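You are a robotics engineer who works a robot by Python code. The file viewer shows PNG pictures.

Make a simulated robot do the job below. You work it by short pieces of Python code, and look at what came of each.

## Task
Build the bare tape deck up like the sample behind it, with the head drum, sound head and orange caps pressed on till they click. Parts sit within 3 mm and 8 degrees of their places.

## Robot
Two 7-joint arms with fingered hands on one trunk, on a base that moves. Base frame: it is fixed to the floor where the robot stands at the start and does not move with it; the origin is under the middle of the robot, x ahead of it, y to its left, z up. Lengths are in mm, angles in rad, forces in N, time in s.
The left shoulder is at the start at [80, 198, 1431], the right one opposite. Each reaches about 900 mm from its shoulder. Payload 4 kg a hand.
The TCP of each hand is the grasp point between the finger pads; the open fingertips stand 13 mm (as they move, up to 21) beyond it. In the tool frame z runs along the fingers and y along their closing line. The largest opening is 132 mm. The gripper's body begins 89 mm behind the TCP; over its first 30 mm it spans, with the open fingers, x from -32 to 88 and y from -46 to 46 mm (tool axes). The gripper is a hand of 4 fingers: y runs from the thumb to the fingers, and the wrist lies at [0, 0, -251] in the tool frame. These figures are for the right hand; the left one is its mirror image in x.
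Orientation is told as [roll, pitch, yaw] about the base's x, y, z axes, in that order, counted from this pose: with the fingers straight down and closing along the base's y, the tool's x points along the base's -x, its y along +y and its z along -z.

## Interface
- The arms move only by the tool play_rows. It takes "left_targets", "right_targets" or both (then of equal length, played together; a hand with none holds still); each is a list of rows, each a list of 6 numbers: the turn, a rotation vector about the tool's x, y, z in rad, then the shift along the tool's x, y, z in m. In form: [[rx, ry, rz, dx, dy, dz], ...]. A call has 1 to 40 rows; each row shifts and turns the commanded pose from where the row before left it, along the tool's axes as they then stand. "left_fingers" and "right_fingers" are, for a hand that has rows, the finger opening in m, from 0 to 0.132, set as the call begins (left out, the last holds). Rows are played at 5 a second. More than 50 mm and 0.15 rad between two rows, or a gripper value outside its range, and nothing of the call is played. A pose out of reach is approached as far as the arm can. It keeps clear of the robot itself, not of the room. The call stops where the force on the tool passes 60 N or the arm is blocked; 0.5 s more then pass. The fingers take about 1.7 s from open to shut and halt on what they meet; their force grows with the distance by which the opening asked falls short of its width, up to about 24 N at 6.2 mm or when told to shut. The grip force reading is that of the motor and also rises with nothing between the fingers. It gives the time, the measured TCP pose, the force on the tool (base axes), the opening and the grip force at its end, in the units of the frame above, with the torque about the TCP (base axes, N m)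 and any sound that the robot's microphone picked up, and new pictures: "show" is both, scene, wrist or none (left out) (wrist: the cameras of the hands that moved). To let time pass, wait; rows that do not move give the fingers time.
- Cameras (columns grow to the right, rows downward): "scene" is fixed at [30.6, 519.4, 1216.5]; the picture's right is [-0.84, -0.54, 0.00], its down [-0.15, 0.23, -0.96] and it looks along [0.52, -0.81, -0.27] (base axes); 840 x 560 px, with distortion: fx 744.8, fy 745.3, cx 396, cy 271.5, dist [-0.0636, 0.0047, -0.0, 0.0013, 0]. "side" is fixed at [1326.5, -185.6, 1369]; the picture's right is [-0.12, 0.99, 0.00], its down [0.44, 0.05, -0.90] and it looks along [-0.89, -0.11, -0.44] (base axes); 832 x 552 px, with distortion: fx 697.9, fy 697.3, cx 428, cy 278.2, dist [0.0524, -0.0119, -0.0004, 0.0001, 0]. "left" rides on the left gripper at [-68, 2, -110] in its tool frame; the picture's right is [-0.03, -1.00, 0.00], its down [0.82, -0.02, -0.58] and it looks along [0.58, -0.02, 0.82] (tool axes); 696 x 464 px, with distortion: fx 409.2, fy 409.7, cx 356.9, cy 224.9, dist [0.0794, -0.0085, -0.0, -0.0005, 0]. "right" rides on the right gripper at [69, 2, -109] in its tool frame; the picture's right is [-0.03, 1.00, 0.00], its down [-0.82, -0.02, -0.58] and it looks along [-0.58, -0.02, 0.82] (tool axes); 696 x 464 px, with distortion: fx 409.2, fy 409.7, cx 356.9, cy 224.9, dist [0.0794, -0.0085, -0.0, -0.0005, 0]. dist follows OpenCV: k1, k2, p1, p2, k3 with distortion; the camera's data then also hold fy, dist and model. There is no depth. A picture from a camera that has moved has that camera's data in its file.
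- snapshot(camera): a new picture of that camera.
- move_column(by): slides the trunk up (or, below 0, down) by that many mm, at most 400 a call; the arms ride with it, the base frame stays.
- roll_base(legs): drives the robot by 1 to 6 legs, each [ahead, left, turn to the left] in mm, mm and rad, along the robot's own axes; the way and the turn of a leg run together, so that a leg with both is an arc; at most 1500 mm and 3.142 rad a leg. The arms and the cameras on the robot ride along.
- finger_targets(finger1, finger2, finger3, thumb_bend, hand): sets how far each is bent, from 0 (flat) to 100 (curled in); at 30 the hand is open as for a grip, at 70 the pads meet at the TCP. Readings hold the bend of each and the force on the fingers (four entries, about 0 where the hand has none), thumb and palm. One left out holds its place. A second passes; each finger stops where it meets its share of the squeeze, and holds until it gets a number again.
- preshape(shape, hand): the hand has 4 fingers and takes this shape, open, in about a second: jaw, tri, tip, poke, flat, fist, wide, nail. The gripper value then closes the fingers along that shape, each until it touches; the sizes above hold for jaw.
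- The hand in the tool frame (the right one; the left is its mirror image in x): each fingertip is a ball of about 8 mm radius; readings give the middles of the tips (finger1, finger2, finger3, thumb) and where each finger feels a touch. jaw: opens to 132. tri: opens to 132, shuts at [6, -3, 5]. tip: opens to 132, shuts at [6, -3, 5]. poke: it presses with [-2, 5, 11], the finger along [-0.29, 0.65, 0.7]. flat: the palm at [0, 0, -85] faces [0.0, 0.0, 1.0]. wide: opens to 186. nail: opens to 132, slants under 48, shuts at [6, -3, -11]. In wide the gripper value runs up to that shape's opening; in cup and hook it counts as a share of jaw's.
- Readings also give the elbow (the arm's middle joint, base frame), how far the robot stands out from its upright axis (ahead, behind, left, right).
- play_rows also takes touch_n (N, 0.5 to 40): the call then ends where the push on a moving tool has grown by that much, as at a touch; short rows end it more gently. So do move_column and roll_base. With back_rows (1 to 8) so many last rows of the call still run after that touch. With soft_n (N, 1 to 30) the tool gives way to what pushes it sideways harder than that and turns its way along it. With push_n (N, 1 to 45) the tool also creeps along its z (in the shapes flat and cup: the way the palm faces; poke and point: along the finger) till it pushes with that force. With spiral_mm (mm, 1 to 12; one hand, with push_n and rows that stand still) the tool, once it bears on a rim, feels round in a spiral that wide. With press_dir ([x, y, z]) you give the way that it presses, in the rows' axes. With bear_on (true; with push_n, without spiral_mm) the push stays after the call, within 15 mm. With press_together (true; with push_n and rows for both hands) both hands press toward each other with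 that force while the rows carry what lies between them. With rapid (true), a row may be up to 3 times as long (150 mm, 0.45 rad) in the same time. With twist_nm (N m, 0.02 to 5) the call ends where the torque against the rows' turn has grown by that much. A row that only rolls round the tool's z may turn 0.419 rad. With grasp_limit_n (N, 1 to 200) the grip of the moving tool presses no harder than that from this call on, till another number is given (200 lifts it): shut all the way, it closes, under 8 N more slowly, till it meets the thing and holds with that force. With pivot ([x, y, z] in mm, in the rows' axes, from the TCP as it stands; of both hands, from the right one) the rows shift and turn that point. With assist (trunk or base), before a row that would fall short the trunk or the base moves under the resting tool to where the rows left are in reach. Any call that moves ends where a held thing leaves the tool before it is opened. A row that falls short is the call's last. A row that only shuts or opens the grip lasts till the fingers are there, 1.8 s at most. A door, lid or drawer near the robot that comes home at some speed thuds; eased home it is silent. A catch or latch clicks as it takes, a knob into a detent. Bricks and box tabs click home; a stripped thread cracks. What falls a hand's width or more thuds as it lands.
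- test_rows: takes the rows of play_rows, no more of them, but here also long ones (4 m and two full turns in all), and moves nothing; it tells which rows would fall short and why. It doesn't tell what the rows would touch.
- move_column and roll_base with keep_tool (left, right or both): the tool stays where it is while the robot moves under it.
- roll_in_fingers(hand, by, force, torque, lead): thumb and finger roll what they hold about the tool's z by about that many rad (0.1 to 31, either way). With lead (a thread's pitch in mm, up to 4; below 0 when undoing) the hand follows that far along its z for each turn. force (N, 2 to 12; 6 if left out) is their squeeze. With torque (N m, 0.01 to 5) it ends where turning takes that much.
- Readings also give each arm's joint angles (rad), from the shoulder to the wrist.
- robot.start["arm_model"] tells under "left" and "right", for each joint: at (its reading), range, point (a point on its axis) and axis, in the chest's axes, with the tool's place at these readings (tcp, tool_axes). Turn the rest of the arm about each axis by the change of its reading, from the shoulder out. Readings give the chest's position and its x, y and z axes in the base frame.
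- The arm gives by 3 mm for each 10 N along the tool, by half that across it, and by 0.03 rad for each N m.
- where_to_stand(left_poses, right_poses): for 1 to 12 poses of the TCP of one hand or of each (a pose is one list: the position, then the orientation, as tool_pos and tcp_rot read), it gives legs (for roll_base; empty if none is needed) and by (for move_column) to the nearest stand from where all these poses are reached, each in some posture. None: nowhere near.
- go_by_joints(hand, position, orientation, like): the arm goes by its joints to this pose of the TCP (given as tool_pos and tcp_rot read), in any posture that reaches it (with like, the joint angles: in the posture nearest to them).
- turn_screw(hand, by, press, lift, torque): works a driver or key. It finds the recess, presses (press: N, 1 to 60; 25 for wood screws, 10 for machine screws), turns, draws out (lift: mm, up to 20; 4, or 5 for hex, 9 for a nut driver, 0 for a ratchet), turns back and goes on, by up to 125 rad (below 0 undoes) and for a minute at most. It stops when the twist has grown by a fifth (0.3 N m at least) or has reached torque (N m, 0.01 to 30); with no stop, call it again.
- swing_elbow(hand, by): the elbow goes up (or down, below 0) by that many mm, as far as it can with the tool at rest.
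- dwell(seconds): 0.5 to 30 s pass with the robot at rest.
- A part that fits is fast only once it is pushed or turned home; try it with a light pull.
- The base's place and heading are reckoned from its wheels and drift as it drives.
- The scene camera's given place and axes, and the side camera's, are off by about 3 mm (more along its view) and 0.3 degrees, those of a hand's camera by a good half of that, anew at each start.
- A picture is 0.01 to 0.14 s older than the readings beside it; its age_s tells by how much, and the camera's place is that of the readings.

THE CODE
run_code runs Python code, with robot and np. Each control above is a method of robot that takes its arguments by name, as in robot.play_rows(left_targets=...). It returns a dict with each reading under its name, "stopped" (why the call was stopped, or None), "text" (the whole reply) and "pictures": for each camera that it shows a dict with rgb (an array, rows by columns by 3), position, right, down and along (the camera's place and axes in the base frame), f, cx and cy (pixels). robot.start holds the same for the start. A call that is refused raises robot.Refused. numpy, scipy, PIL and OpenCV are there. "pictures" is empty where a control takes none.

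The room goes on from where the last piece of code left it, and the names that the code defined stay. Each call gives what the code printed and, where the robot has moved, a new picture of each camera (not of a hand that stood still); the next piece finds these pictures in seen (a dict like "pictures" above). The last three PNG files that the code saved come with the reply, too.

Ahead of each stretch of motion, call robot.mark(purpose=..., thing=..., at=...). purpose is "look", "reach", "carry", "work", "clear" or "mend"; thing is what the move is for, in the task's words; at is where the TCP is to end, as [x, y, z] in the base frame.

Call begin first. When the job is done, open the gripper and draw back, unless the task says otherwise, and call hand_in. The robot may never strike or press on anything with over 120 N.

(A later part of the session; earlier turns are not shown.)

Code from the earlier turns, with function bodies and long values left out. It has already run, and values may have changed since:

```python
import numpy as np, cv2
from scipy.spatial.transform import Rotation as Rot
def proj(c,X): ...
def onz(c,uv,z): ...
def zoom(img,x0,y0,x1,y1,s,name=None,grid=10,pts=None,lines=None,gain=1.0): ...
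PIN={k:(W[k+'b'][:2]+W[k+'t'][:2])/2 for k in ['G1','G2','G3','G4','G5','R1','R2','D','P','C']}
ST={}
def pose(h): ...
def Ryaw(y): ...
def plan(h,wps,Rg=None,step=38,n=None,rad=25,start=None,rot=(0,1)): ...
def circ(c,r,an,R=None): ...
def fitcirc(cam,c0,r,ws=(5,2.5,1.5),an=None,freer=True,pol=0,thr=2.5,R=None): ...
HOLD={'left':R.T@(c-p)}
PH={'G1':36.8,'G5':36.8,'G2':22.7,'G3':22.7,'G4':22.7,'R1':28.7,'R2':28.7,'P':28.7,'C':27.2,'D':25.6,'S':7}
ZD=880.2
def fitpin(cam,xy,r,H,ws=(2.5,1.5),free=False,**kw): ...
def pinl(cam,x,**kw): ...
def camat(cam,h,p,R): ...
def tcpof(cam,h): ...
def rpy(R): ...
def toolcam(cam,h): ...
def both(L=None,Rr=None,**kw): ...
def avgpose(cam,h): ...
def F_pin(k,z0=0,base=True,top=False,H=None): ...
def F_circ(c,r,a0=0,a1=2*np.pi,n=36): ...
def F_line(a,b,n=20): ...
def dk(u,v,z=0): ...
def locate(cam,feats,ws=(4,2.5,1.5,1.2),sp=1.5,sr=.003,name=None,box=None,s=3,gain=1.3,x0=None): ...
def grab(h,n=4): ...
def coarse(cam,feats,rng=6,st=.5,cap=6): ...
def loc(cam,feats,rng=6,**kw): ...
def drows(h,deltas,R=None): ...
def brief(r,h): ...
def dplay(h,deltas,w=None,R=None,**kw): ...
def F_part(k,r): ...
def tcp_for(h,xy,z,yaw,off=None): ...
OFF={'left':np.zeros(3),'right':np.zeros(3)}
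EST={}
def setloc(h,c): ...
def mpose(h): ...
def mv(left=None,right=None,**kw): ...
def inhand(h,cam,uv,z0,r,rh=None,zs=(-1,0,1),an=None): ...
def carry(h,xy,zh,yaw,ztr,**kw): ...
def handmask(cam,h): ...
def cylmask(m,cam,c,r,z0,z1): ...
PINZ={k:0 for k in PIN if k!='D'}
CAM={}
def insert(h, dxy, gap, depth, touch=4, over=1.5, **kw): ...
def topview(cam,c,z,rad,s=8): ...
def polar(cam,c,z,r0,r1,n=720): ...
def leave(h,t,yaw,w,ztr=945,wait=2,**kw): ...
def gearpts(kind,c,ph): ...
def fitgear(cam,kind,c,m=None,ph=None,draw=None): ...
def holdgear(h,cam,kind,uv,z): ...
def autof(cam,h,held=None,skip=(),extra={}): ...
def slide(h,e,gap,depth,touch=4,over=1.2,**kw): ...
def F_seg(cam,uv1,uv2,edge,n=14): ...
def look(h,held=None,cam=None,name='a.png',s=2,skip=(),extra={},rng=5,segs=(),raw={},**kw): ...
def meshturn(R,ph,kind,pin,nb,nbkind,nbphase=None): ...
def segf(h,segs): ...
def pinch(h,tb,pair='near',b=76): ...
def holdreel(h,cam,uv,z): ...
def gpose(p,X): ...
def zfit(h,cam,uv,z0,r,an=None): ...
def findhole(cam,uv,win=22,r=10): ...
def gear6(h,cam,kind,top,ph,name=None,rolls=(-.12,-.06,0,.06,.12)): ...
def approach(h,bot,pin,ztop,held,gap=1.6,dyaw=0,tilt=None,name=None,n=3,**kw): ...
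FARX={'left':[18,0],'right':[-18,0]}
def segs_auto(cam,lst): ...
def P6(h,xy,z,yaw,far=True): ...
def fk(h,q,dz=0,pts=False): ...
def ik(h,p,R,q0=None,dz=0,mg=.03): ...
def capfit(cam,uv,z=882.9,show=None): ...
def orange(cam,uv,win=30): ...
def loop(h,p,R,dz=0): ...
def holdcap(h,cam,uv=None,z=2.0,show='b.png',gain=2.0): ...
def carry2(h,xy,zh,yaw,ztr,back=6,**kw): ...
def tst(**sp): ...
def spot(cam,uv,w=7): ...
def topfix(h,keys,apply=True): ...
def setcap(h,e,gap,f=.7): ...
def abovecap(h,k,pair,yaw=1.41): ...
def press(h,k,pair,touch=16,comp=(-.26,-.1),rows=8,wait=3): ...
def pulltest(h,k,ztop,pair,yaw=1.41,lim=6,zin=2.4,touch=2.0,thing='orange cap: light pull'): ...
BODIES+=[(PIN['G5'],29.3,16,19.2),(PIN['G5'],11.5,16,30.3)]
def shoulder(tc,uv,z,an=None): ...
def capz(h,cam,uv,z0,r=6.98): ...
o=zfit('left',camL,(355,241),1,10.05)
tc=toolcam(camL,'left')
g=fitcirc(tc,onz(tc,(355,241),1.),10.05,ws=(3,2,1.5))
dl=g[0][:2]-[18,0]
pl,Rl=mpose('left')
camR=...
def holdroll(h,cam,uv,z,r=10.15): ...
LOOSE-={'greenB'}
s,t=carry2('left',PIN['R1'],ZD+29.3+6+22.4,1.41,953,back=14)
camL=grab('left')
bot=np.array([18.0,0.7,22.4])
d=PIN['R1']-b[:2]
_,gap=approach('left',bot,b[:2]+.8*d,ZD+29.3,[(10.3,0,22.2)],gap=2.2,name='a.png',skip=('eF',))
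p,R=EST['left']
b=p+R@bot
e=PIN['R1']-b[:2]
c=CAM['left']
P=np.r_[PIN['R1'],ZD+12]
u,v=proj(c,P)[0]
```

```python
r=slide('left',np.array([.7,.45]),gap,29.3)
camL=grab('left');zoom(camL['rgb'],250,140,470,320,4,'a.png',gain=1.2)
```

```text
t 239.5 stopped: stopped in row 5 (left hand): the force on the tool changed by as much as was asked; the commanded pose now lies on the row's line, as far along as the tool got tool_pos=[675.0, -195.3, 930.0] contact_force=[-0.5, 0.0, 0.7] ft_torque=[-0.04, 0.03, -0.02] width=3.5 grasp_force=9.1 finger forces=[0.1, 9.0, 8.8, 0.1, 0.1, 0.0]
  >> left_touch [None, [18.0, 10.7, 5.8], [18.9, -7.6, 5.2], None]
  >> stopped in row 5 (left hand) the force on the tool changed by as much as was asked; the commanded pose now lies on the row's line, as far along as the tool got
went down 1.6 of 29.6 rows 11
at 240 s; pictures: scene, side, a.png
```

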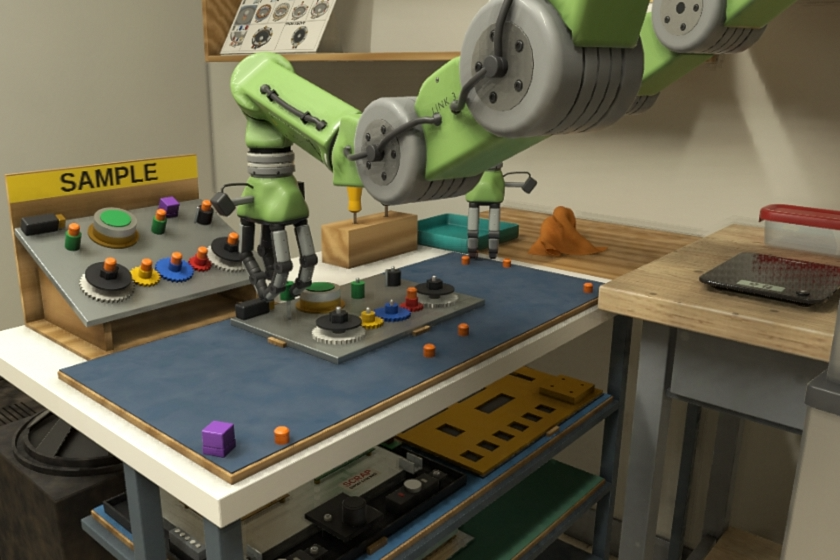

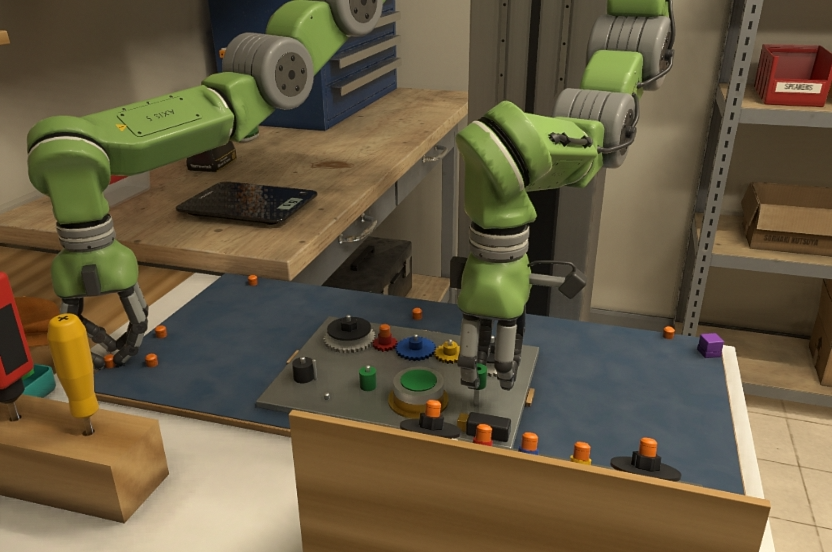

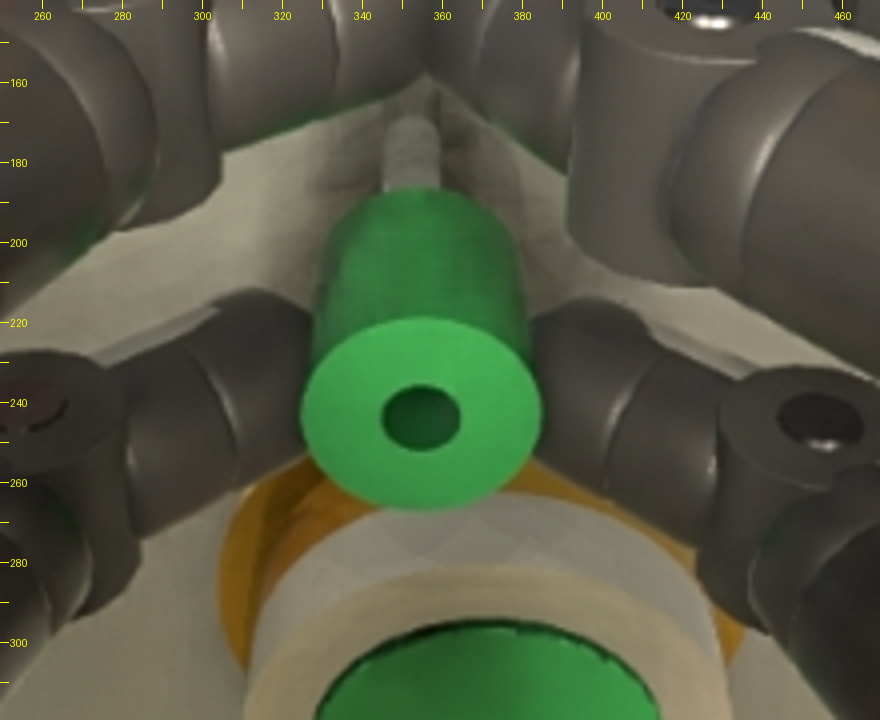

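```python
bot=holdroll('left',camL,(354.5,243),0.0)
c=look('left',held=[(10.3,0,22.2)],cam=camL,name=None,skip=('eF',))
p,R=EST['left'];b=p+R@bot;e=PIN['R1']-b[:2];gap=b[2]-ZD-29.3;print('e',e,gap)
c=CAM['left'];zoom(c['rgb'],320,150,390,210,12,'b.png',lines=[proj(c,np.array([np.r_[PIN['R1']+s_*2.75*np.array([.987,-.16]),ZD+z] for z in(0,29)])) for s_ in(-1,1)]+[proj(c,circ(np.r_[PIN['R1'],ZD],2.75,np.linspace(0,6.29,30)))])
```

```text
top [17.96  0.68  0.  ] 10.29 71 base [18.41  0.88 22.2 ] 30
coarse [-2.  0.  0.]
locate [-1.02 -0.26 -0.55] [-1.19 -0.19 -3.54] {'R1': '9/12', 'R2': '6/8', 'C': '33/39', 'S': '16/21', 'eL': '25/25'}
left TCP in map [ 671.82 -195.3   929.02] rpy mrad [   4.    4. 1403.] map-read [-3.18 -0.   -0.98]
e [-0.96  1.33] -2.6055002550080424
at 240 s; pictures: b.png
```

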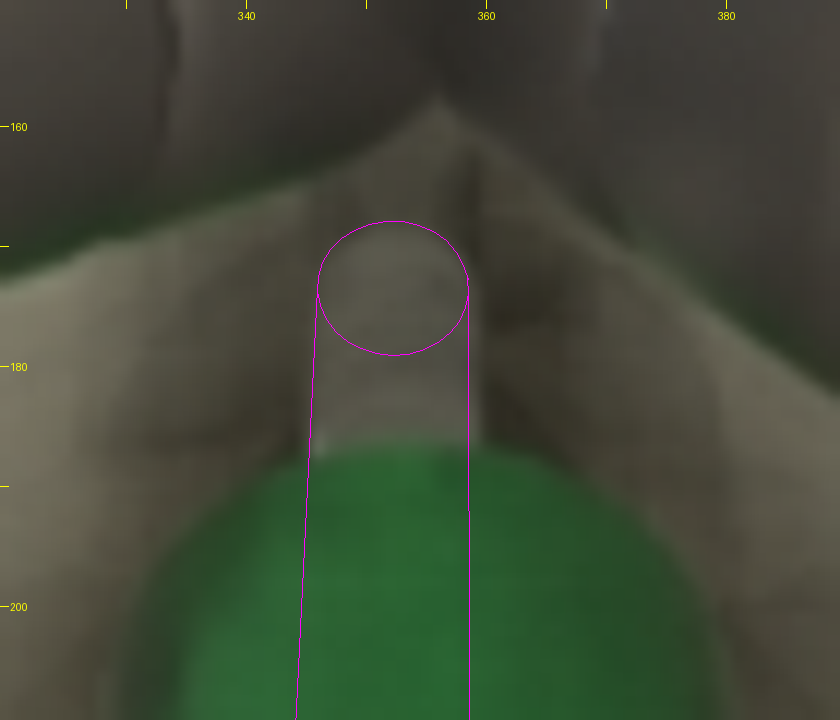

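```python
z0=pose('left')[0][2]
r=dplay('left',[[-1.1,.6,0],[0,0,-1],[0,0,-1.5],[0,0,-2.5]]+[[0,0,-3.6]]*6+[[0,0,-1.4]]*2,R=mpose('left')[1],touch_n=5);EST.pop('left',None);print('down',z0-pose('left')[0][2])
camL=grab('left');zoom(camL['rgb'],250,140,470,320,4,'a.png',gain=1.2)
```

```text
t 242.4 stopped: None tool_pos=[672.4, -195.6, 901.1] contact_force=[1.5, -4.2, 1.1] ft_torque=[-0.05, 0.0, 0.01] width=3.5 grasp_force=9.0 finger forces=[0.0, 8.2, 9.7, 0.0, 0.1, 0.0]
  >> left_touch [None, [17.9, 9.8, 4.7], [18.9, -9.6, 5.5], None]
down 28.899999999999977
at 242 s; pictures: scene, left, side, a.png
```

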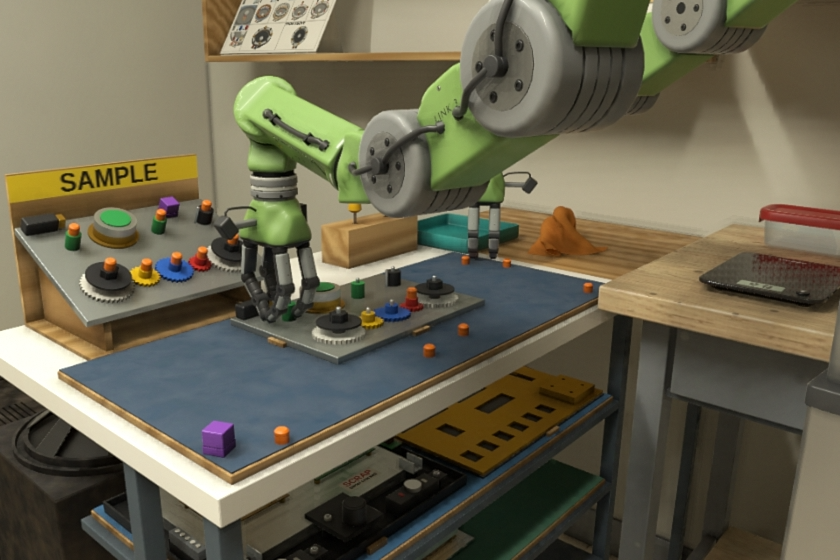

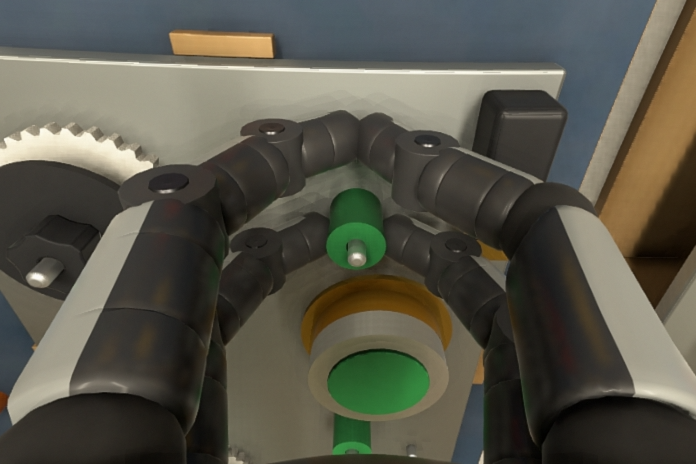

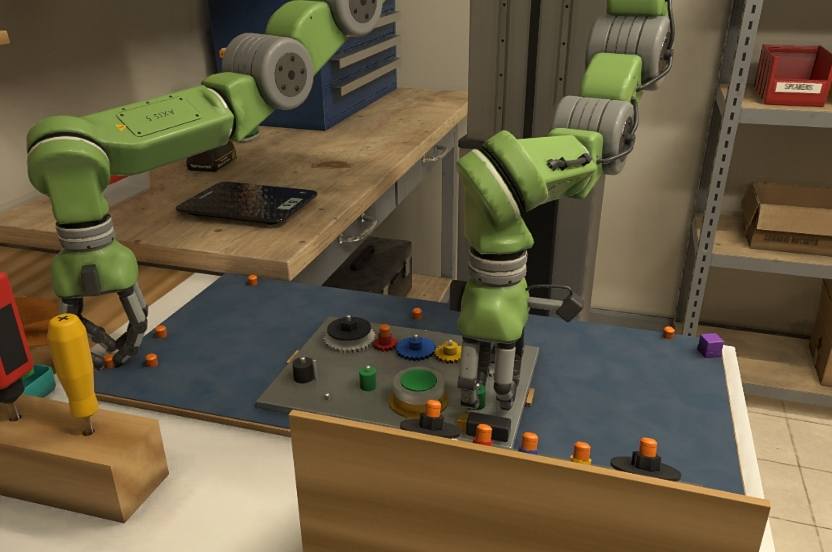

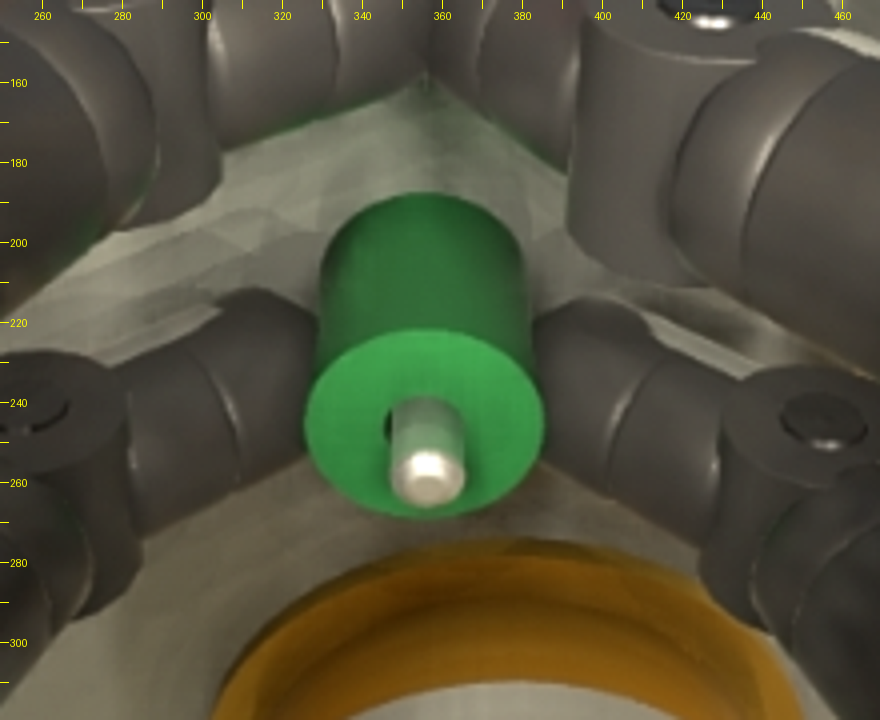

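```python
PINZ['R1']=22.3;BODIES.append((PIN['R1'],10.1,0,22.3))
def Rlean(yaw,th): return Ryaw(yaw)@Rot.from_rotvec([0,th,0]).as_matrix()
TH=-np.radians(8);Rh=Rlean(.26,TH);print('tool z',Rh[:,2],'x',Rh[:,0])
EST.clear();OFF['left']=np.array([-3.4,1.5,.3])
HC=np.array([499.5,83.5,894.1])
tl=np.r_[HC[:2],913]-Rh@np.array([18,0,5.])
sl=leave('left',tl,0,32,ztr=950);sl.pop('yaw');sl['R']=Rh
for nm,RR,g in(('pick',Rh,np.r_[HC[:2],889]),('place',Rlean(-.158,TH),np.r_[PIN['S'],899]),('over',Rlean(-.158,TH),np.r_[PIN['S'],940])):
    print(nm,ik('left',g-RR@np.array([18,0,5.])-OFF['left'],RR))
HOLD['right']=np.array([-16.5,-5.9,3.2])
sr,t=carry2('right',PIN['R2'],ZD+29.3+5.5+15.7,1.41,946,wait=3)
def tst(**sp):
    a={}
    for h,s in sp.items():
        rows,_=plan(h,s['wps'],Ryaw(s['yaw']) if 'yaw' in s else s['R'],s.get('step',38),s.get('n'),s.get('rad',22),start=mpose(h),rot=s.get('rot',(0,1)));a[h+'_targets']=[[0.]*6]*s.get('wait',0)+rows
    n=max(map(len,a.values()));a={k:v+[[0.]*6]*(n-len(v)) for k,v in a.items()}
    t=robot.test_rows(**a)['text'];print(n,t.split('\n')[0][:300]);return 'every row' in t
ok=tst(left=sl,right=sr)
```

```text
tool z [ 0.13  0.04 -0.99] x [-0.96 -0.25 -0.14]
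pick (array([ 0.58, -0.61,  0.96,  1.52,  2.4 ,  2.15, -2.36]), np.float64(0.0012762411235136431))
place (array([-0.41,  0.86,  0.17,  0.49,  2.56,  1.67, -1.54]), np.float64(0.0016819207391975712))
over (array([-0.41,  0.79,  0.31,  0.54,  2.49,  1.84, -1.63]), np.float64(0.000979743528460684))
16 every row is in reach
at 242 s; pictures: scene, side
```

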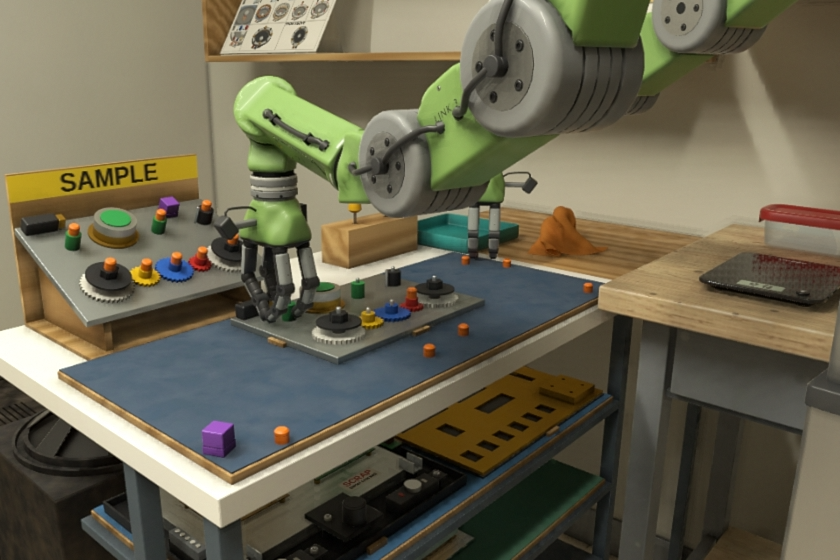

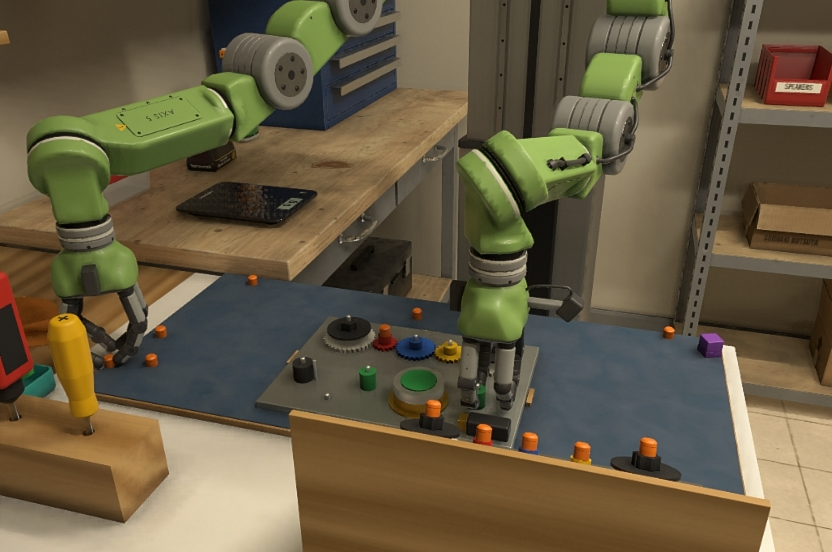

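```python
robot.mark(purpose='carry',thing='orange cap (right hand); left hand reaches for the sound head',at=(t-OFF['right']).tolist())
r=mv(left=sl,right=sr)
camR=grab('right',6);uv=orange(camR,(337,243),14);bot=holdcap('right',camR,uv=uv,z=3.2,show='c.png',gain=1.5)
c=look('right',held=[(7,0,12.6)],cam=camR,name='a.png')
p,R=EST['right'];print('bottom',p+R@bot,PIN['R2'])
camL=grab('left',6);zoom(camL['rgb'],290,140,430,270,7,'b.png',gain=1.3)
```

```text
left t 248.0 stopped: None tool_pos=[518.9, 88.0, 917.6] contact_force=[-1.1, 0.1, -0.8] ft_torque=[0.04, -0.02, -0.03] width=32.4 grasp_force=0.2 finger forces=[0.0, 0.0, 0.0, 0.1, 0.1, 0.0]
   tips [[-19.1, 24.0, 5.5], [18.2, 23.3, 5.0], [18.2, -24.3, 4.5], [-18.4, -24.2, 4.8]] read+off-aim [-0.55  1.6  -2.56] j [ 0.59 -0.7   1.13  1.46  2.4   2.16 -2.38]
right t 248.0 stopped: None tool_pos=[640.3, -356.3, 932.2] contact_force=[-0.1, -0.2, -0.9] ft_torque=[-0.01, 0.03, -0.06] width=3.2 grasp_force=8.7 finger forces=[0.0, 7.2, 7.1, 0.0, 0.0, 0.1]
  >> right_touch [None, [-17.8, 0.7, 4.0], [-16.7, -12.4, 5.1], None]
   tips [[17.8, 6.0, 4.0], [-17.8, 5.6, 4.7], [-18.1, -16.6, 4.1], [18.0, -3.8, 3.7]] read+off-aim [-0.2   1.14  1.5 ] j [-0.34  0.61  0.2   1.    2.31  2.28 -0.6 ]
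top [-16.95  -5.86   3.2 ] 5.23 44 base [-16.4   -5.88  15.75] 30 lean deg [ 2.6 -0.1]
coarse [-0.5  0.   0. ]
locate [-0.15  0.46 -0.31] [-0.44  0.48  2.22] {'R1': '4/8', 'S': '16/21', 'eF': '3/10', 'eL': '16/19'}
right TCP in map [ 637.59 -356.51  931.63] rpy mrad [   2.    4. 1409.] map-read [-2.71 -0.21 -0.57]
bottom [ 645.99 -341.35  915.79] [ 645.97 -343.3 ]
at 248 s; pictures: scene, right, left, side, c.png, a.png, b.png
```

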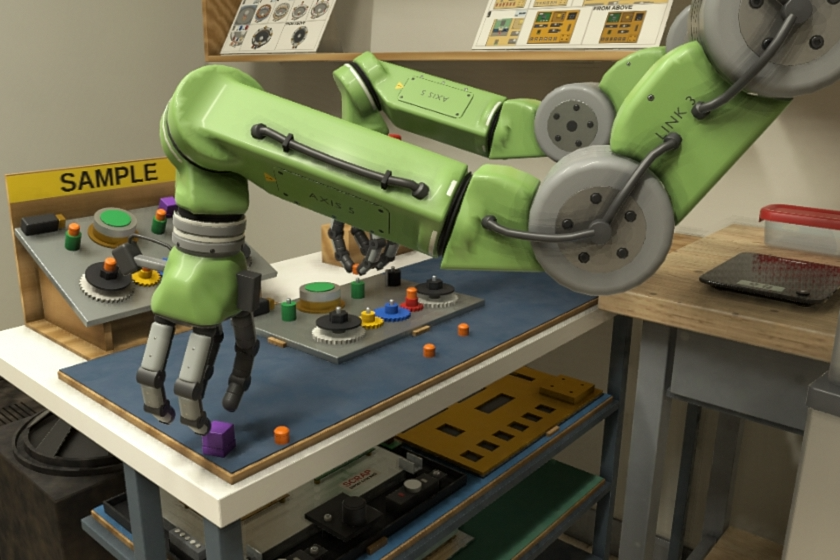

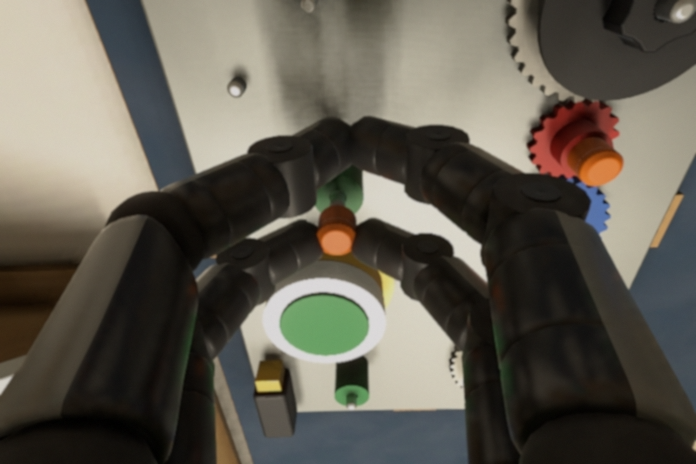

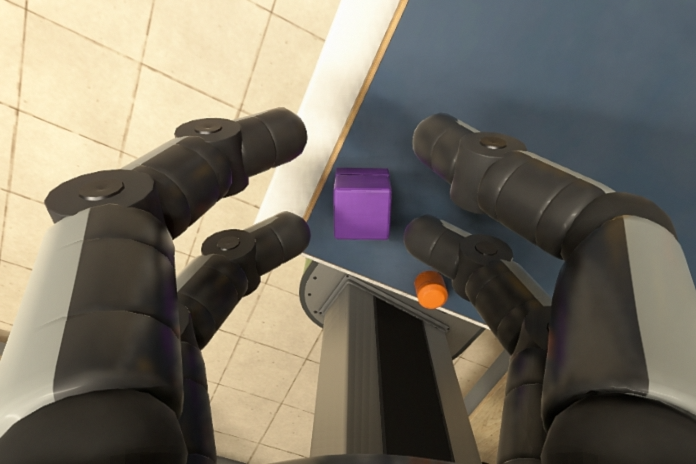

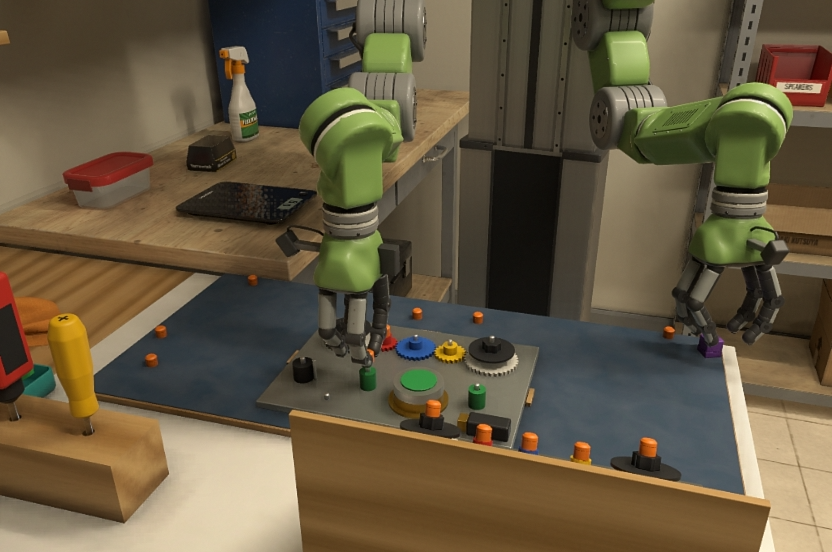

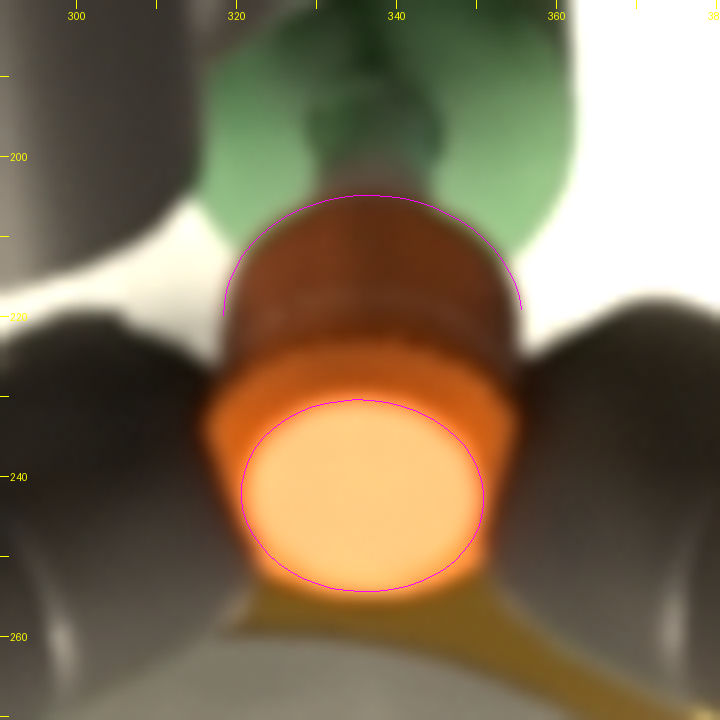

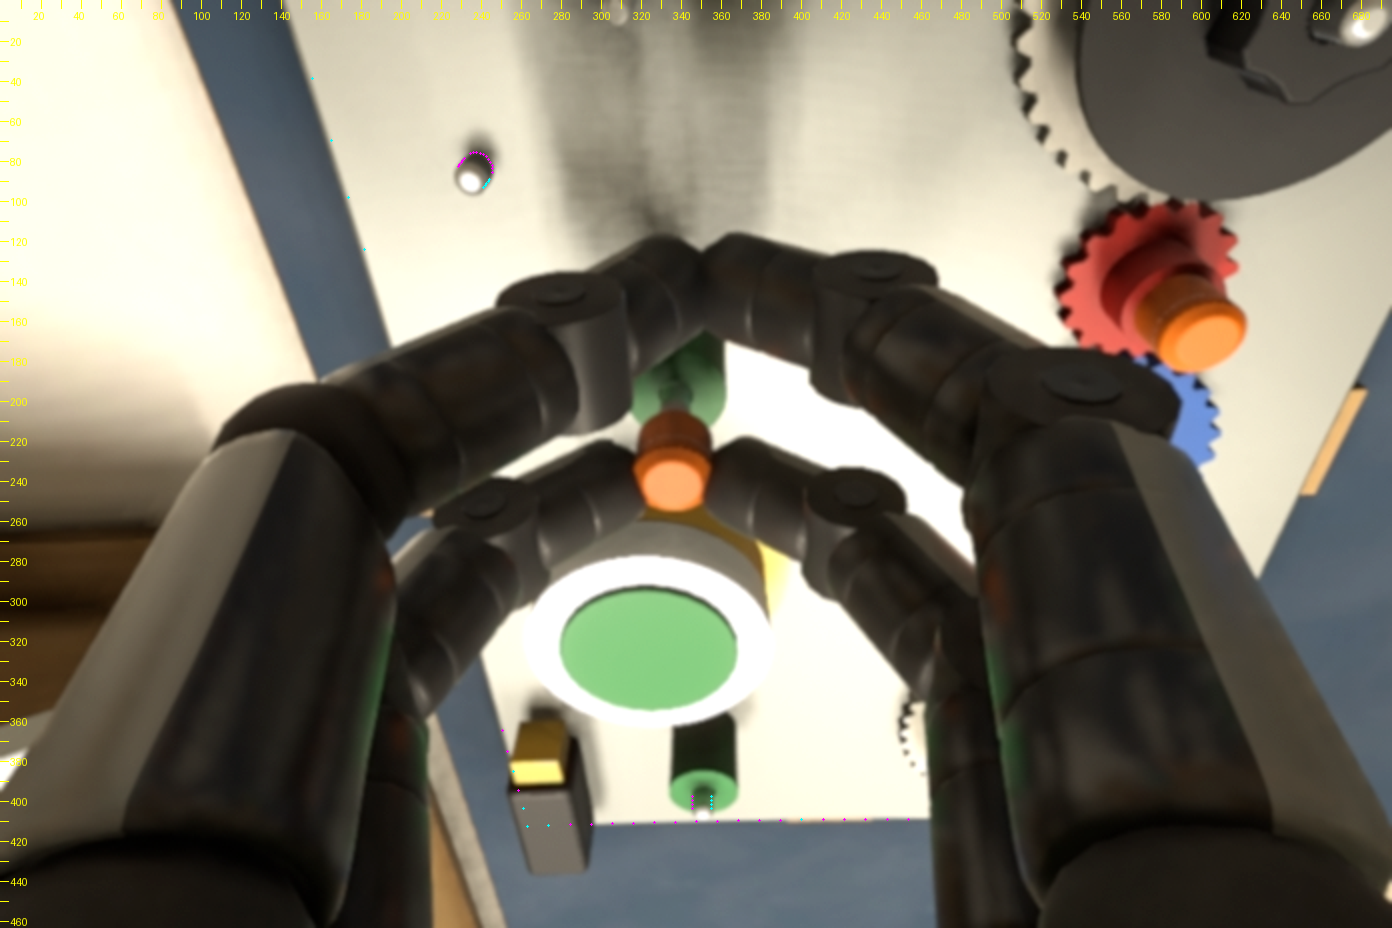

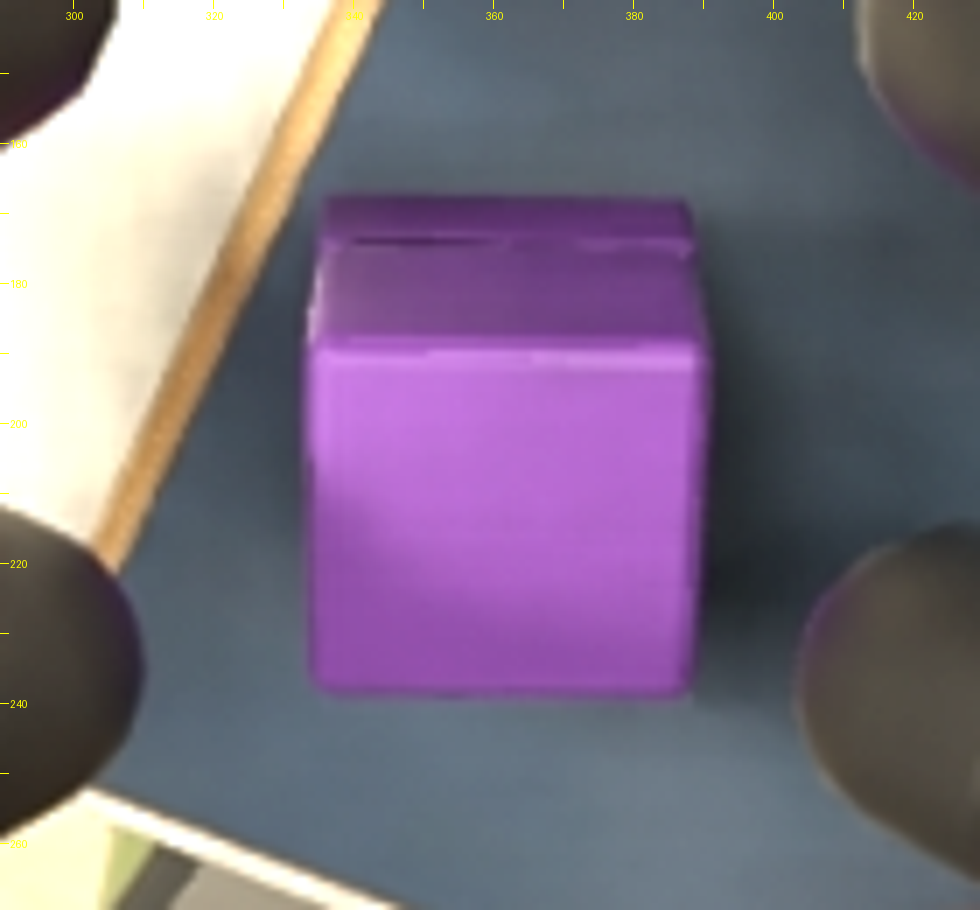

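```python
c=CAM['right']
def chk(c):
    o=fitcirc(c,np.r_[PIN['D'],ZD+29.5],29.5,ws=(4,2,1.5),an=np.r_[1.41+np.linspace(-1.5,1.5,30),-1.73+np.linspace(-.6,.6,14)]);print('drum',(o[0][:2]-PIN['D']).round(2),round(o[1],2),o[2:])
    o=fitcirc(c,np.r_[PIN['D'],ZD+29.5],21.3,ws=(4,2,1.5));print('disc',(o[0][:2]-PIN['D']).round(2),round(o[1],2),o[2:])
    o=fitcirc(c,np.r_[PIN['G4'],ZD+27.6],6.9,ws=(4,2,1.5));print('capG4',(o[0][:2]-PIN['G4']).round(2),round(o[1],2),o[2:])
    o=fitcirc(c,np.r_[PIN['R2'],ZD+22.2],10.1,ws=(3,2,1.5),an=np.r_[-.16+np.linspace(-.7,.5,14),2.98+np.linspace(-.5,.5,14)],freer=False);print('R2',(o[0][:2]-PIN['R2']).round(2),o[2:])
chk(c);topfix('right',['S'],apply=False)
bot=np.array([-16.4,-5.88,15.75])
robot.mark(purpose='carry',thing='orange cap',at=(tcp_for('right',PIN['R2'],ZD+24.2+15.7,1.41,bot)-OFF['right']).tolist())
p,R=EST['right'];b=p+R@bot;d=PIN['R2']-b[:2]
_,gap=approach('right',bot,b[:2]+.85*d,ZD+29.3,[(7,0,12.6)],gap=2.2,name=None,skip=('eF',))
p,R=EST['right'];b=p+R@bot;e=PIN['R2']-b[:2];print('e',e);chk(CAM['right'])
c=CAM['right'];zoom(c['rgb'],295,165,385,265,9,'b.png',gain=1.5,lines=[proj(c,circ(np.r_[PIN['R2'],ZD+22.2],r_,np.linspace(0,6.29,40))) for r_ in(2.75,10.05)])
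```

```text
drum [-0.83 -2.23] 28.77 (44, 44)
disc [-0.52 -1.16] 21.17 (63, 72)
capG4 [ 0.11 -0.18] 6.9 (63, 72)
R2 [-0.07 -0.44] (14, 28)
tops {'S': [-0.22, 0.34]}
right t 249.0 stopped: None tool_pos=[641.0, -357.8, 927.5] contact_force=[-0.7, 0.1, 0.7] ft_torque=[-0.01, 0.0, 0.04] width=3.2 grasp_force=9.1 finger forces=[0.1, 7.2, 7.0, 0.0, 0.0, 0.0]
  >> right_touch [None, [-17.1, 1.2, 4.7], [-16.9, -12.0, 4.7], None]
   tips [[17.8, 6.0, 4.0], [-17.8, 5.6, 4.7], [-18.1, -16.6, 4.1], [18.0, -3.8, 3.7]] read+off-aim [ 0.72  0.16 -0.61] j [-0.34  0.61  0.19  1.    2.32  2.26 -0.59]
coarse [-0.5 -2.   0. ]
locate [-0.66 -1.73  0.3 ] [-0.45 -0.57  0.52] {'R1': '6/8', 'C': '6/6', 'S': '16/21', 'eL': '13/19'}
right TCP in map [ 638.56 -359.33  927.34] rpy mrad [   1.    4. 1407.] map-read [-2.44 -1.53 -0.16]
left to correct [-1.03  1.17] gap 2.0
e [-1.04  0.88]
drum [-0.72 -2.33] 28.77 (44, 44)
disc [-0.45 -1.21] 21.22 (62, 72)
capG4 [ 0.03 -0.15] 6.88 (60, 72)
R2 [-0.24 -0.94] (18, 28)
at 249 s; pictures: scene, right, side, b.png
```

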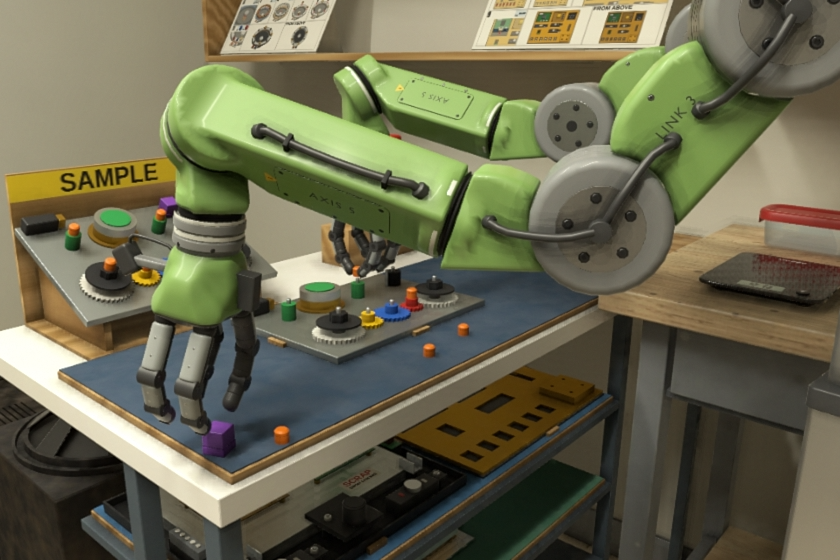

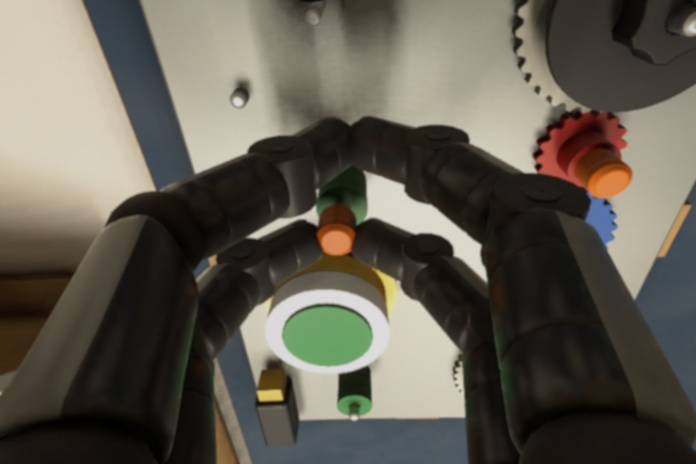

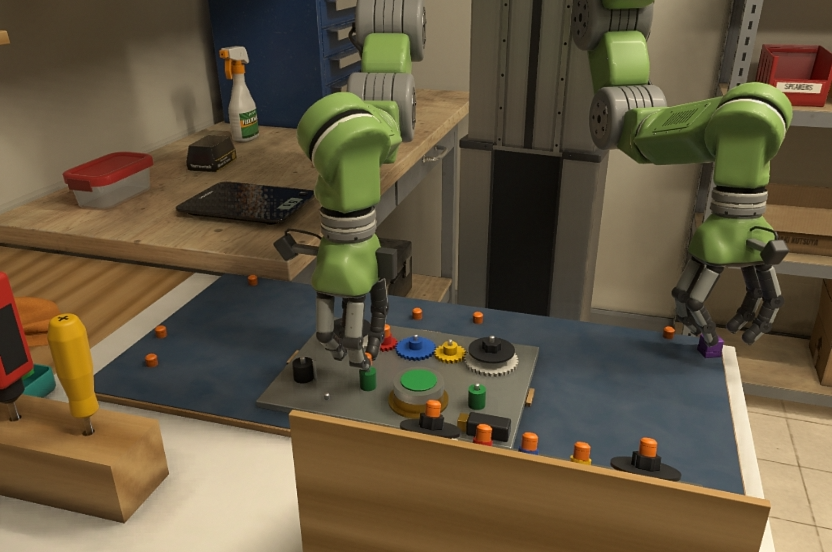

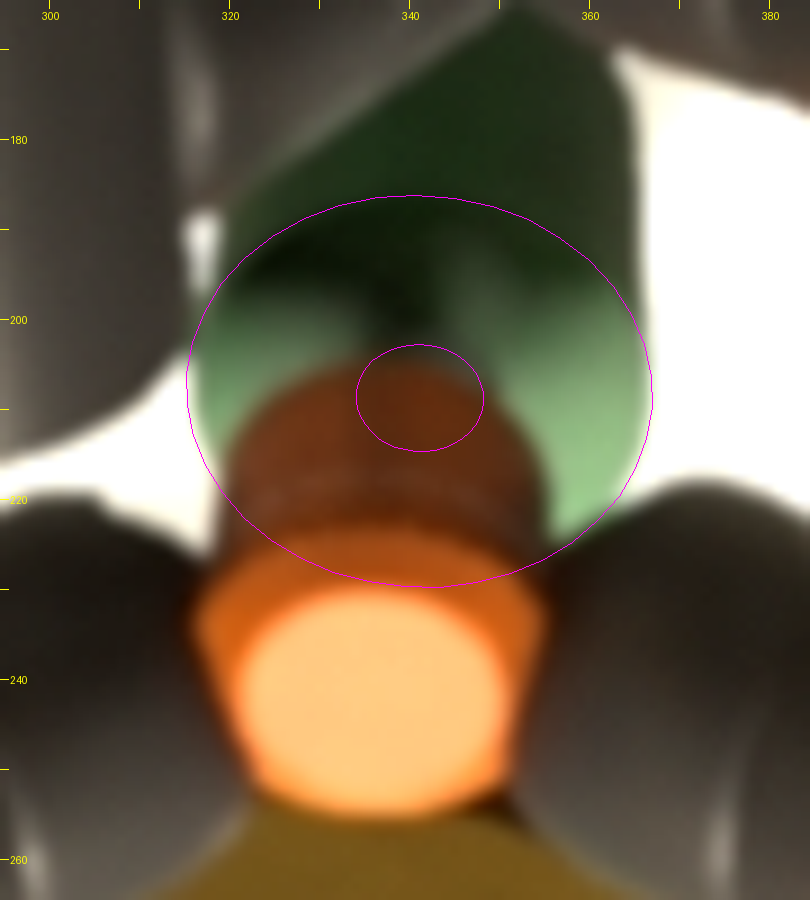

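```python
r=setcap('right',e,gap,f=.8)
camR=grab('right',4);holdcap('right',camR,uv=orange(camR,(337,243),14),z=3.2,show='c.png',gain=1.5)
c=look('right',held=[(7,0,12.6)],cam=camR,name=None,skip=('eF',));p,R=EST['right'];print('pin in tool',R.T@(np.r_[PIN['R2'],ZD+29.3]-p))
```

```text
t 250.6 stopped: None tool_pos=[641.4, -356.7, 920.8] contact_force=[-1.5, 1.0, 0.0] ft_torque=[0.03, 0.0, 0.02] width=3.2 grasp_force=8.9 finger forces=[0.0, 8.0, 7.0, 0.0, 0.0, 0.0]
  >> right_touch [None, [-18.3, 1.1, 5.1], [-18.3, -13.0, 3.7], None]
went down 6.7 of 7.2
top [-16.95  -5.68   3.2 ] 5.25 44 base [-16.11  -5.67  15.75] 30 lean deg [3.8 0.1]
coarse [-1.5  0.   0. ]
locate [-1.39 -0.06 -1.23] [-0.31  0.03  0.64] {'R1': '6/8', 'C': '7/11', 'S': '14/21', 'eL': '14/18'}
right TCP in map [ 638.46 -357.78  919.01] rpy mrad [   1.    4. 1406.] map-read [-2.94 -1.08 -1.79]
pin in tool [-15.55  -5.05   9.44]
at 251 s; pictures: scene, right, side, c.png
```

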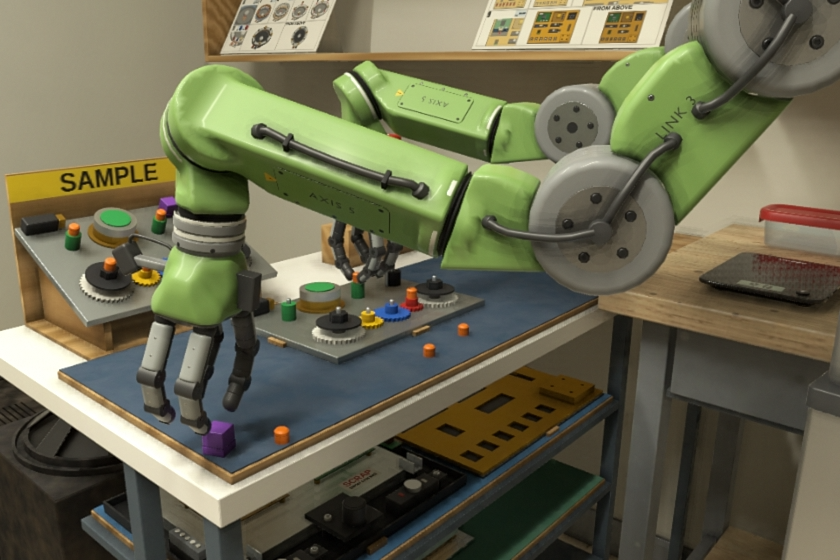

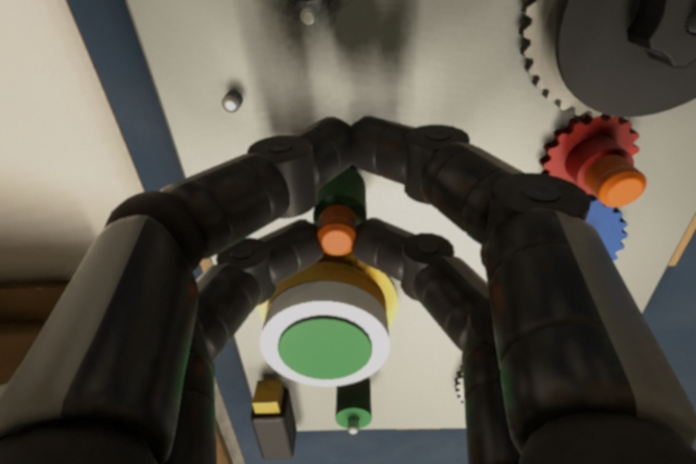

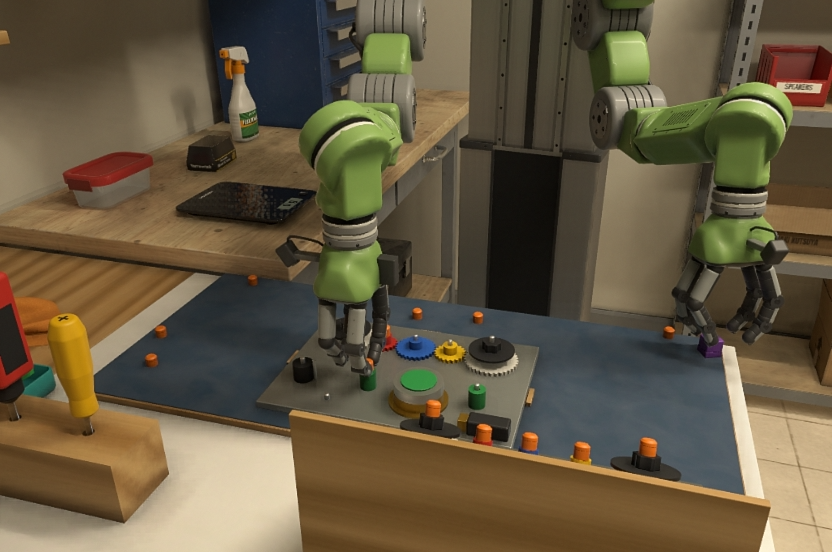

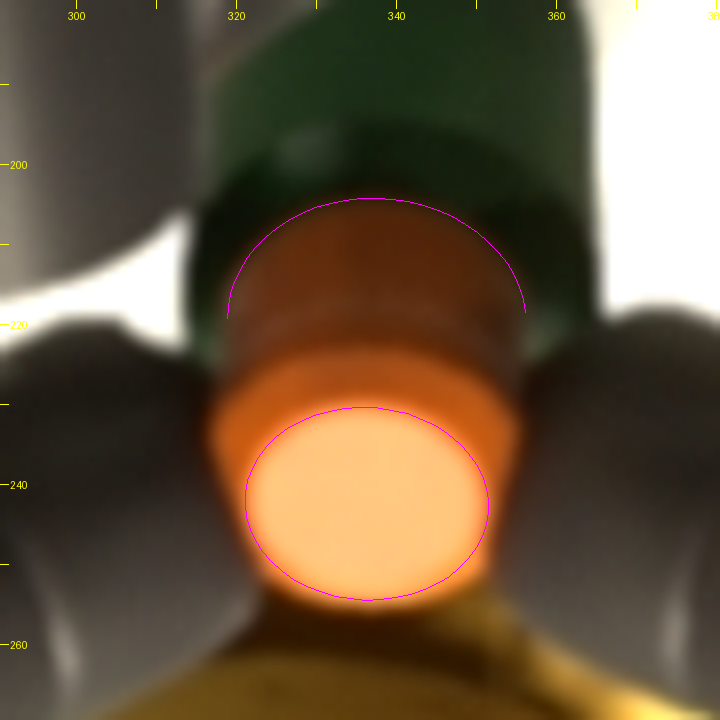

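```python
def abovecap(h,k,pair,yaw=1.41,w=26):
    t=tcp_for(h,PIN[k],ZD+PH[k]+7.6+14.5+3.5,yaw,pair)
    robot.mark(purpose='reach',thing='orange cap: fingertips over its top',at=(t-OFF[h]).tolist())
    return mv(**{h:dict(wps=[t],yaw=yaw,w=w,wait=2,n=3)})
PR_={}
def press(h,k,pair,touch=18,comp=(-.2,-.08),rows=10,wait=2,ztop=None,thing='orange cap: press till it clicks'):
    ztop=ZD+PH[k]+7.6 if ztop is None else ztop
    p,R=mpose(h);b=p+R@np.array([pair[0],pair[1],14.5]);e=PIN[k]-b[:2];gap=b[2]-ztop;print('press: off',e.round(1),'gap',round(gap,1))
    robot.mark(purpose='work',thing=thing,at=(pose(h)[0]+[*e,-gap-2]).tolist())
    z0=pose(h)[0][2];pre=[[*(e*.4),0]]*2+[[0,0,0]]*wait+[[0,0,-max(gap-.4,0)]]
    r=dplay(h,pre+[[*comp,-1.5]]*rows,w=0,R=R,touch_n=touch,grasp_limit_n=10);EST.pop(h,None)
    n=int(r['stopped'].split('row ')[1].split()[0])-len(pre) if r['stopped'] else rows
    PR_[h]=np.array(comp)*n
    print('down',round(z0-pose(h)[0][2],1),'press rows',n,ST[h+'_fingertips']);return 'snap' in str(r.get('heard'))
def pulltest(h,k,ztop,yaw=1.41,lim=6,zin=3.0,touch=2.0,thing='orange cap: light pull',w=24):
    EST.pop(h,None);dz=ztop+zin-mpose(h)[0][2]+1.5;d=np.r_[-PR_[h],dz]
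    robot.mark(purpose='work',thing=thing,at=(pose(h)[0]+[0,0,dz]).tolist())
    dplay(h,[np.r_[d[:2],.5],[0,0,0],[0,0,(dz-.5)*.35],[0,0,(dz-.5)*.45],[0,0,(dz-.5)*.2]],w=w,R=Ryaw(yaw))
    dplay(h,[[0,0,0]],w=0,grasp_limit_n=lim);z0=pose(h)[0][2];f0=ST[h+'_mean force'];ff=ST[h+'_finger forces']
    if sorted(ff)[-2]<2.5: print('grip not yet firm',ff);dplay(h,[[0,0,0]]*2);f0=ST[h+'_mean force']
    r=dplay(h,[[0,0,.5]]*6,R=Ryaw(yaw),touch_n=touch);EST.pop(h,None);ok=bool(r['stopped']) and 'pop' not in str(r.get('heard'))
    print('rose',round(pose(h)[0][2]-z0,1),'force before',f0,'after',ST[h+'_contact_force'],'HOLDS' if ok else 'CHECK');return ok
OFF['right']=np.array([-2.8,-1.1,-.8]);p,R=EST['right'];EST['right']=(np.r_[p[:2],pose('right')[0][2]-.8],R)
r=abovecap('right','R2',FARX['right'],w=32)
HOLD['right']=np.array([-18,0,18.])
c=look('right',held=[(7,0,12.6)],name=None,skip=('eF',));chk(c)
ok=press('right','R2',FARX['right'],wait=3)
camR=grab('right',4);zoom(camR['rgb'],280,140,430,290,6,'c.png',gain=1.8)
```

```text
right t 252.5 stopped: None tool_pos=[644.4, -360.9, 935.0] contact_force=[-0.6, -1.2, 0.7] ft_torque=[0.0, -0.02, 0.02] width=32.6 grasp_force=0.0 finger forces=[0.0, 0.0, 0.0, 0.0, 0.0, 0.0]
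   tips [[18.1, 24.1, 5.1], [-18.3, 23.8, 5.2], [-18.1, -24.1, 5.3], [19.5, -23.9, 5.1]] read+off-aim [-1.49 -0.93 -0.9 ] j [-0.33  0.61  0.2   1.    2.32  2.27 -0.61]
coarse [-1.  0.  0.]
locate [-1.31  0.43 -0.29] [-2.41  0.18 -0.99] {'R1': '5/8', 'C': '19/20', 'S': '14/21', 'eL': '16/20'}
right TCP in map [ 641.6  -361.56  934.14] rpy mrad [  -5.   -1. 1415.] map-read [-2.8  -0.66 -0.86]
drum [-0.61 -2.11] 28.83 (44, 44)
disc [-0.43 -1.02] 21.2 (64, 72)
capG4 [-0.07  0.29] 6.98 (33, 72)
R2 [-0.24 -0.38] (19, 28)
press: off [1.5 0.5] gap 2.6
t 257.3 stopped: stopped in row 15 (right hand): the force on the tool changed by as much as was asked; the commanded pose now lies on the row's line, as far along as the tool got tool_pos=[646.4, -361.3, 931.7] contact_force=[-0.2, -0.5, 2.4] ft_torque=[0.06, 0.01, 0.0] width=0.2 grasp_force=7.8 finger forces=[0.0, 0.0, 0.0, 0.1, 0.0, 0.1]
  >> heard snap
  >> stopped in row 15 (right hand) the force on the tool changed by as much as was asked; the commanded pose now lies on the row's line, as far along as the tool got
down 3.3 press rows 9 [[18.2, 4.0, 5.8], [-17.8, 4.7, 4.5], [-17.9, -6.1, 6.0], [18.2, -7.3, 5.2]]
at 257 s; pictures: scene, right, side, c.png
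```

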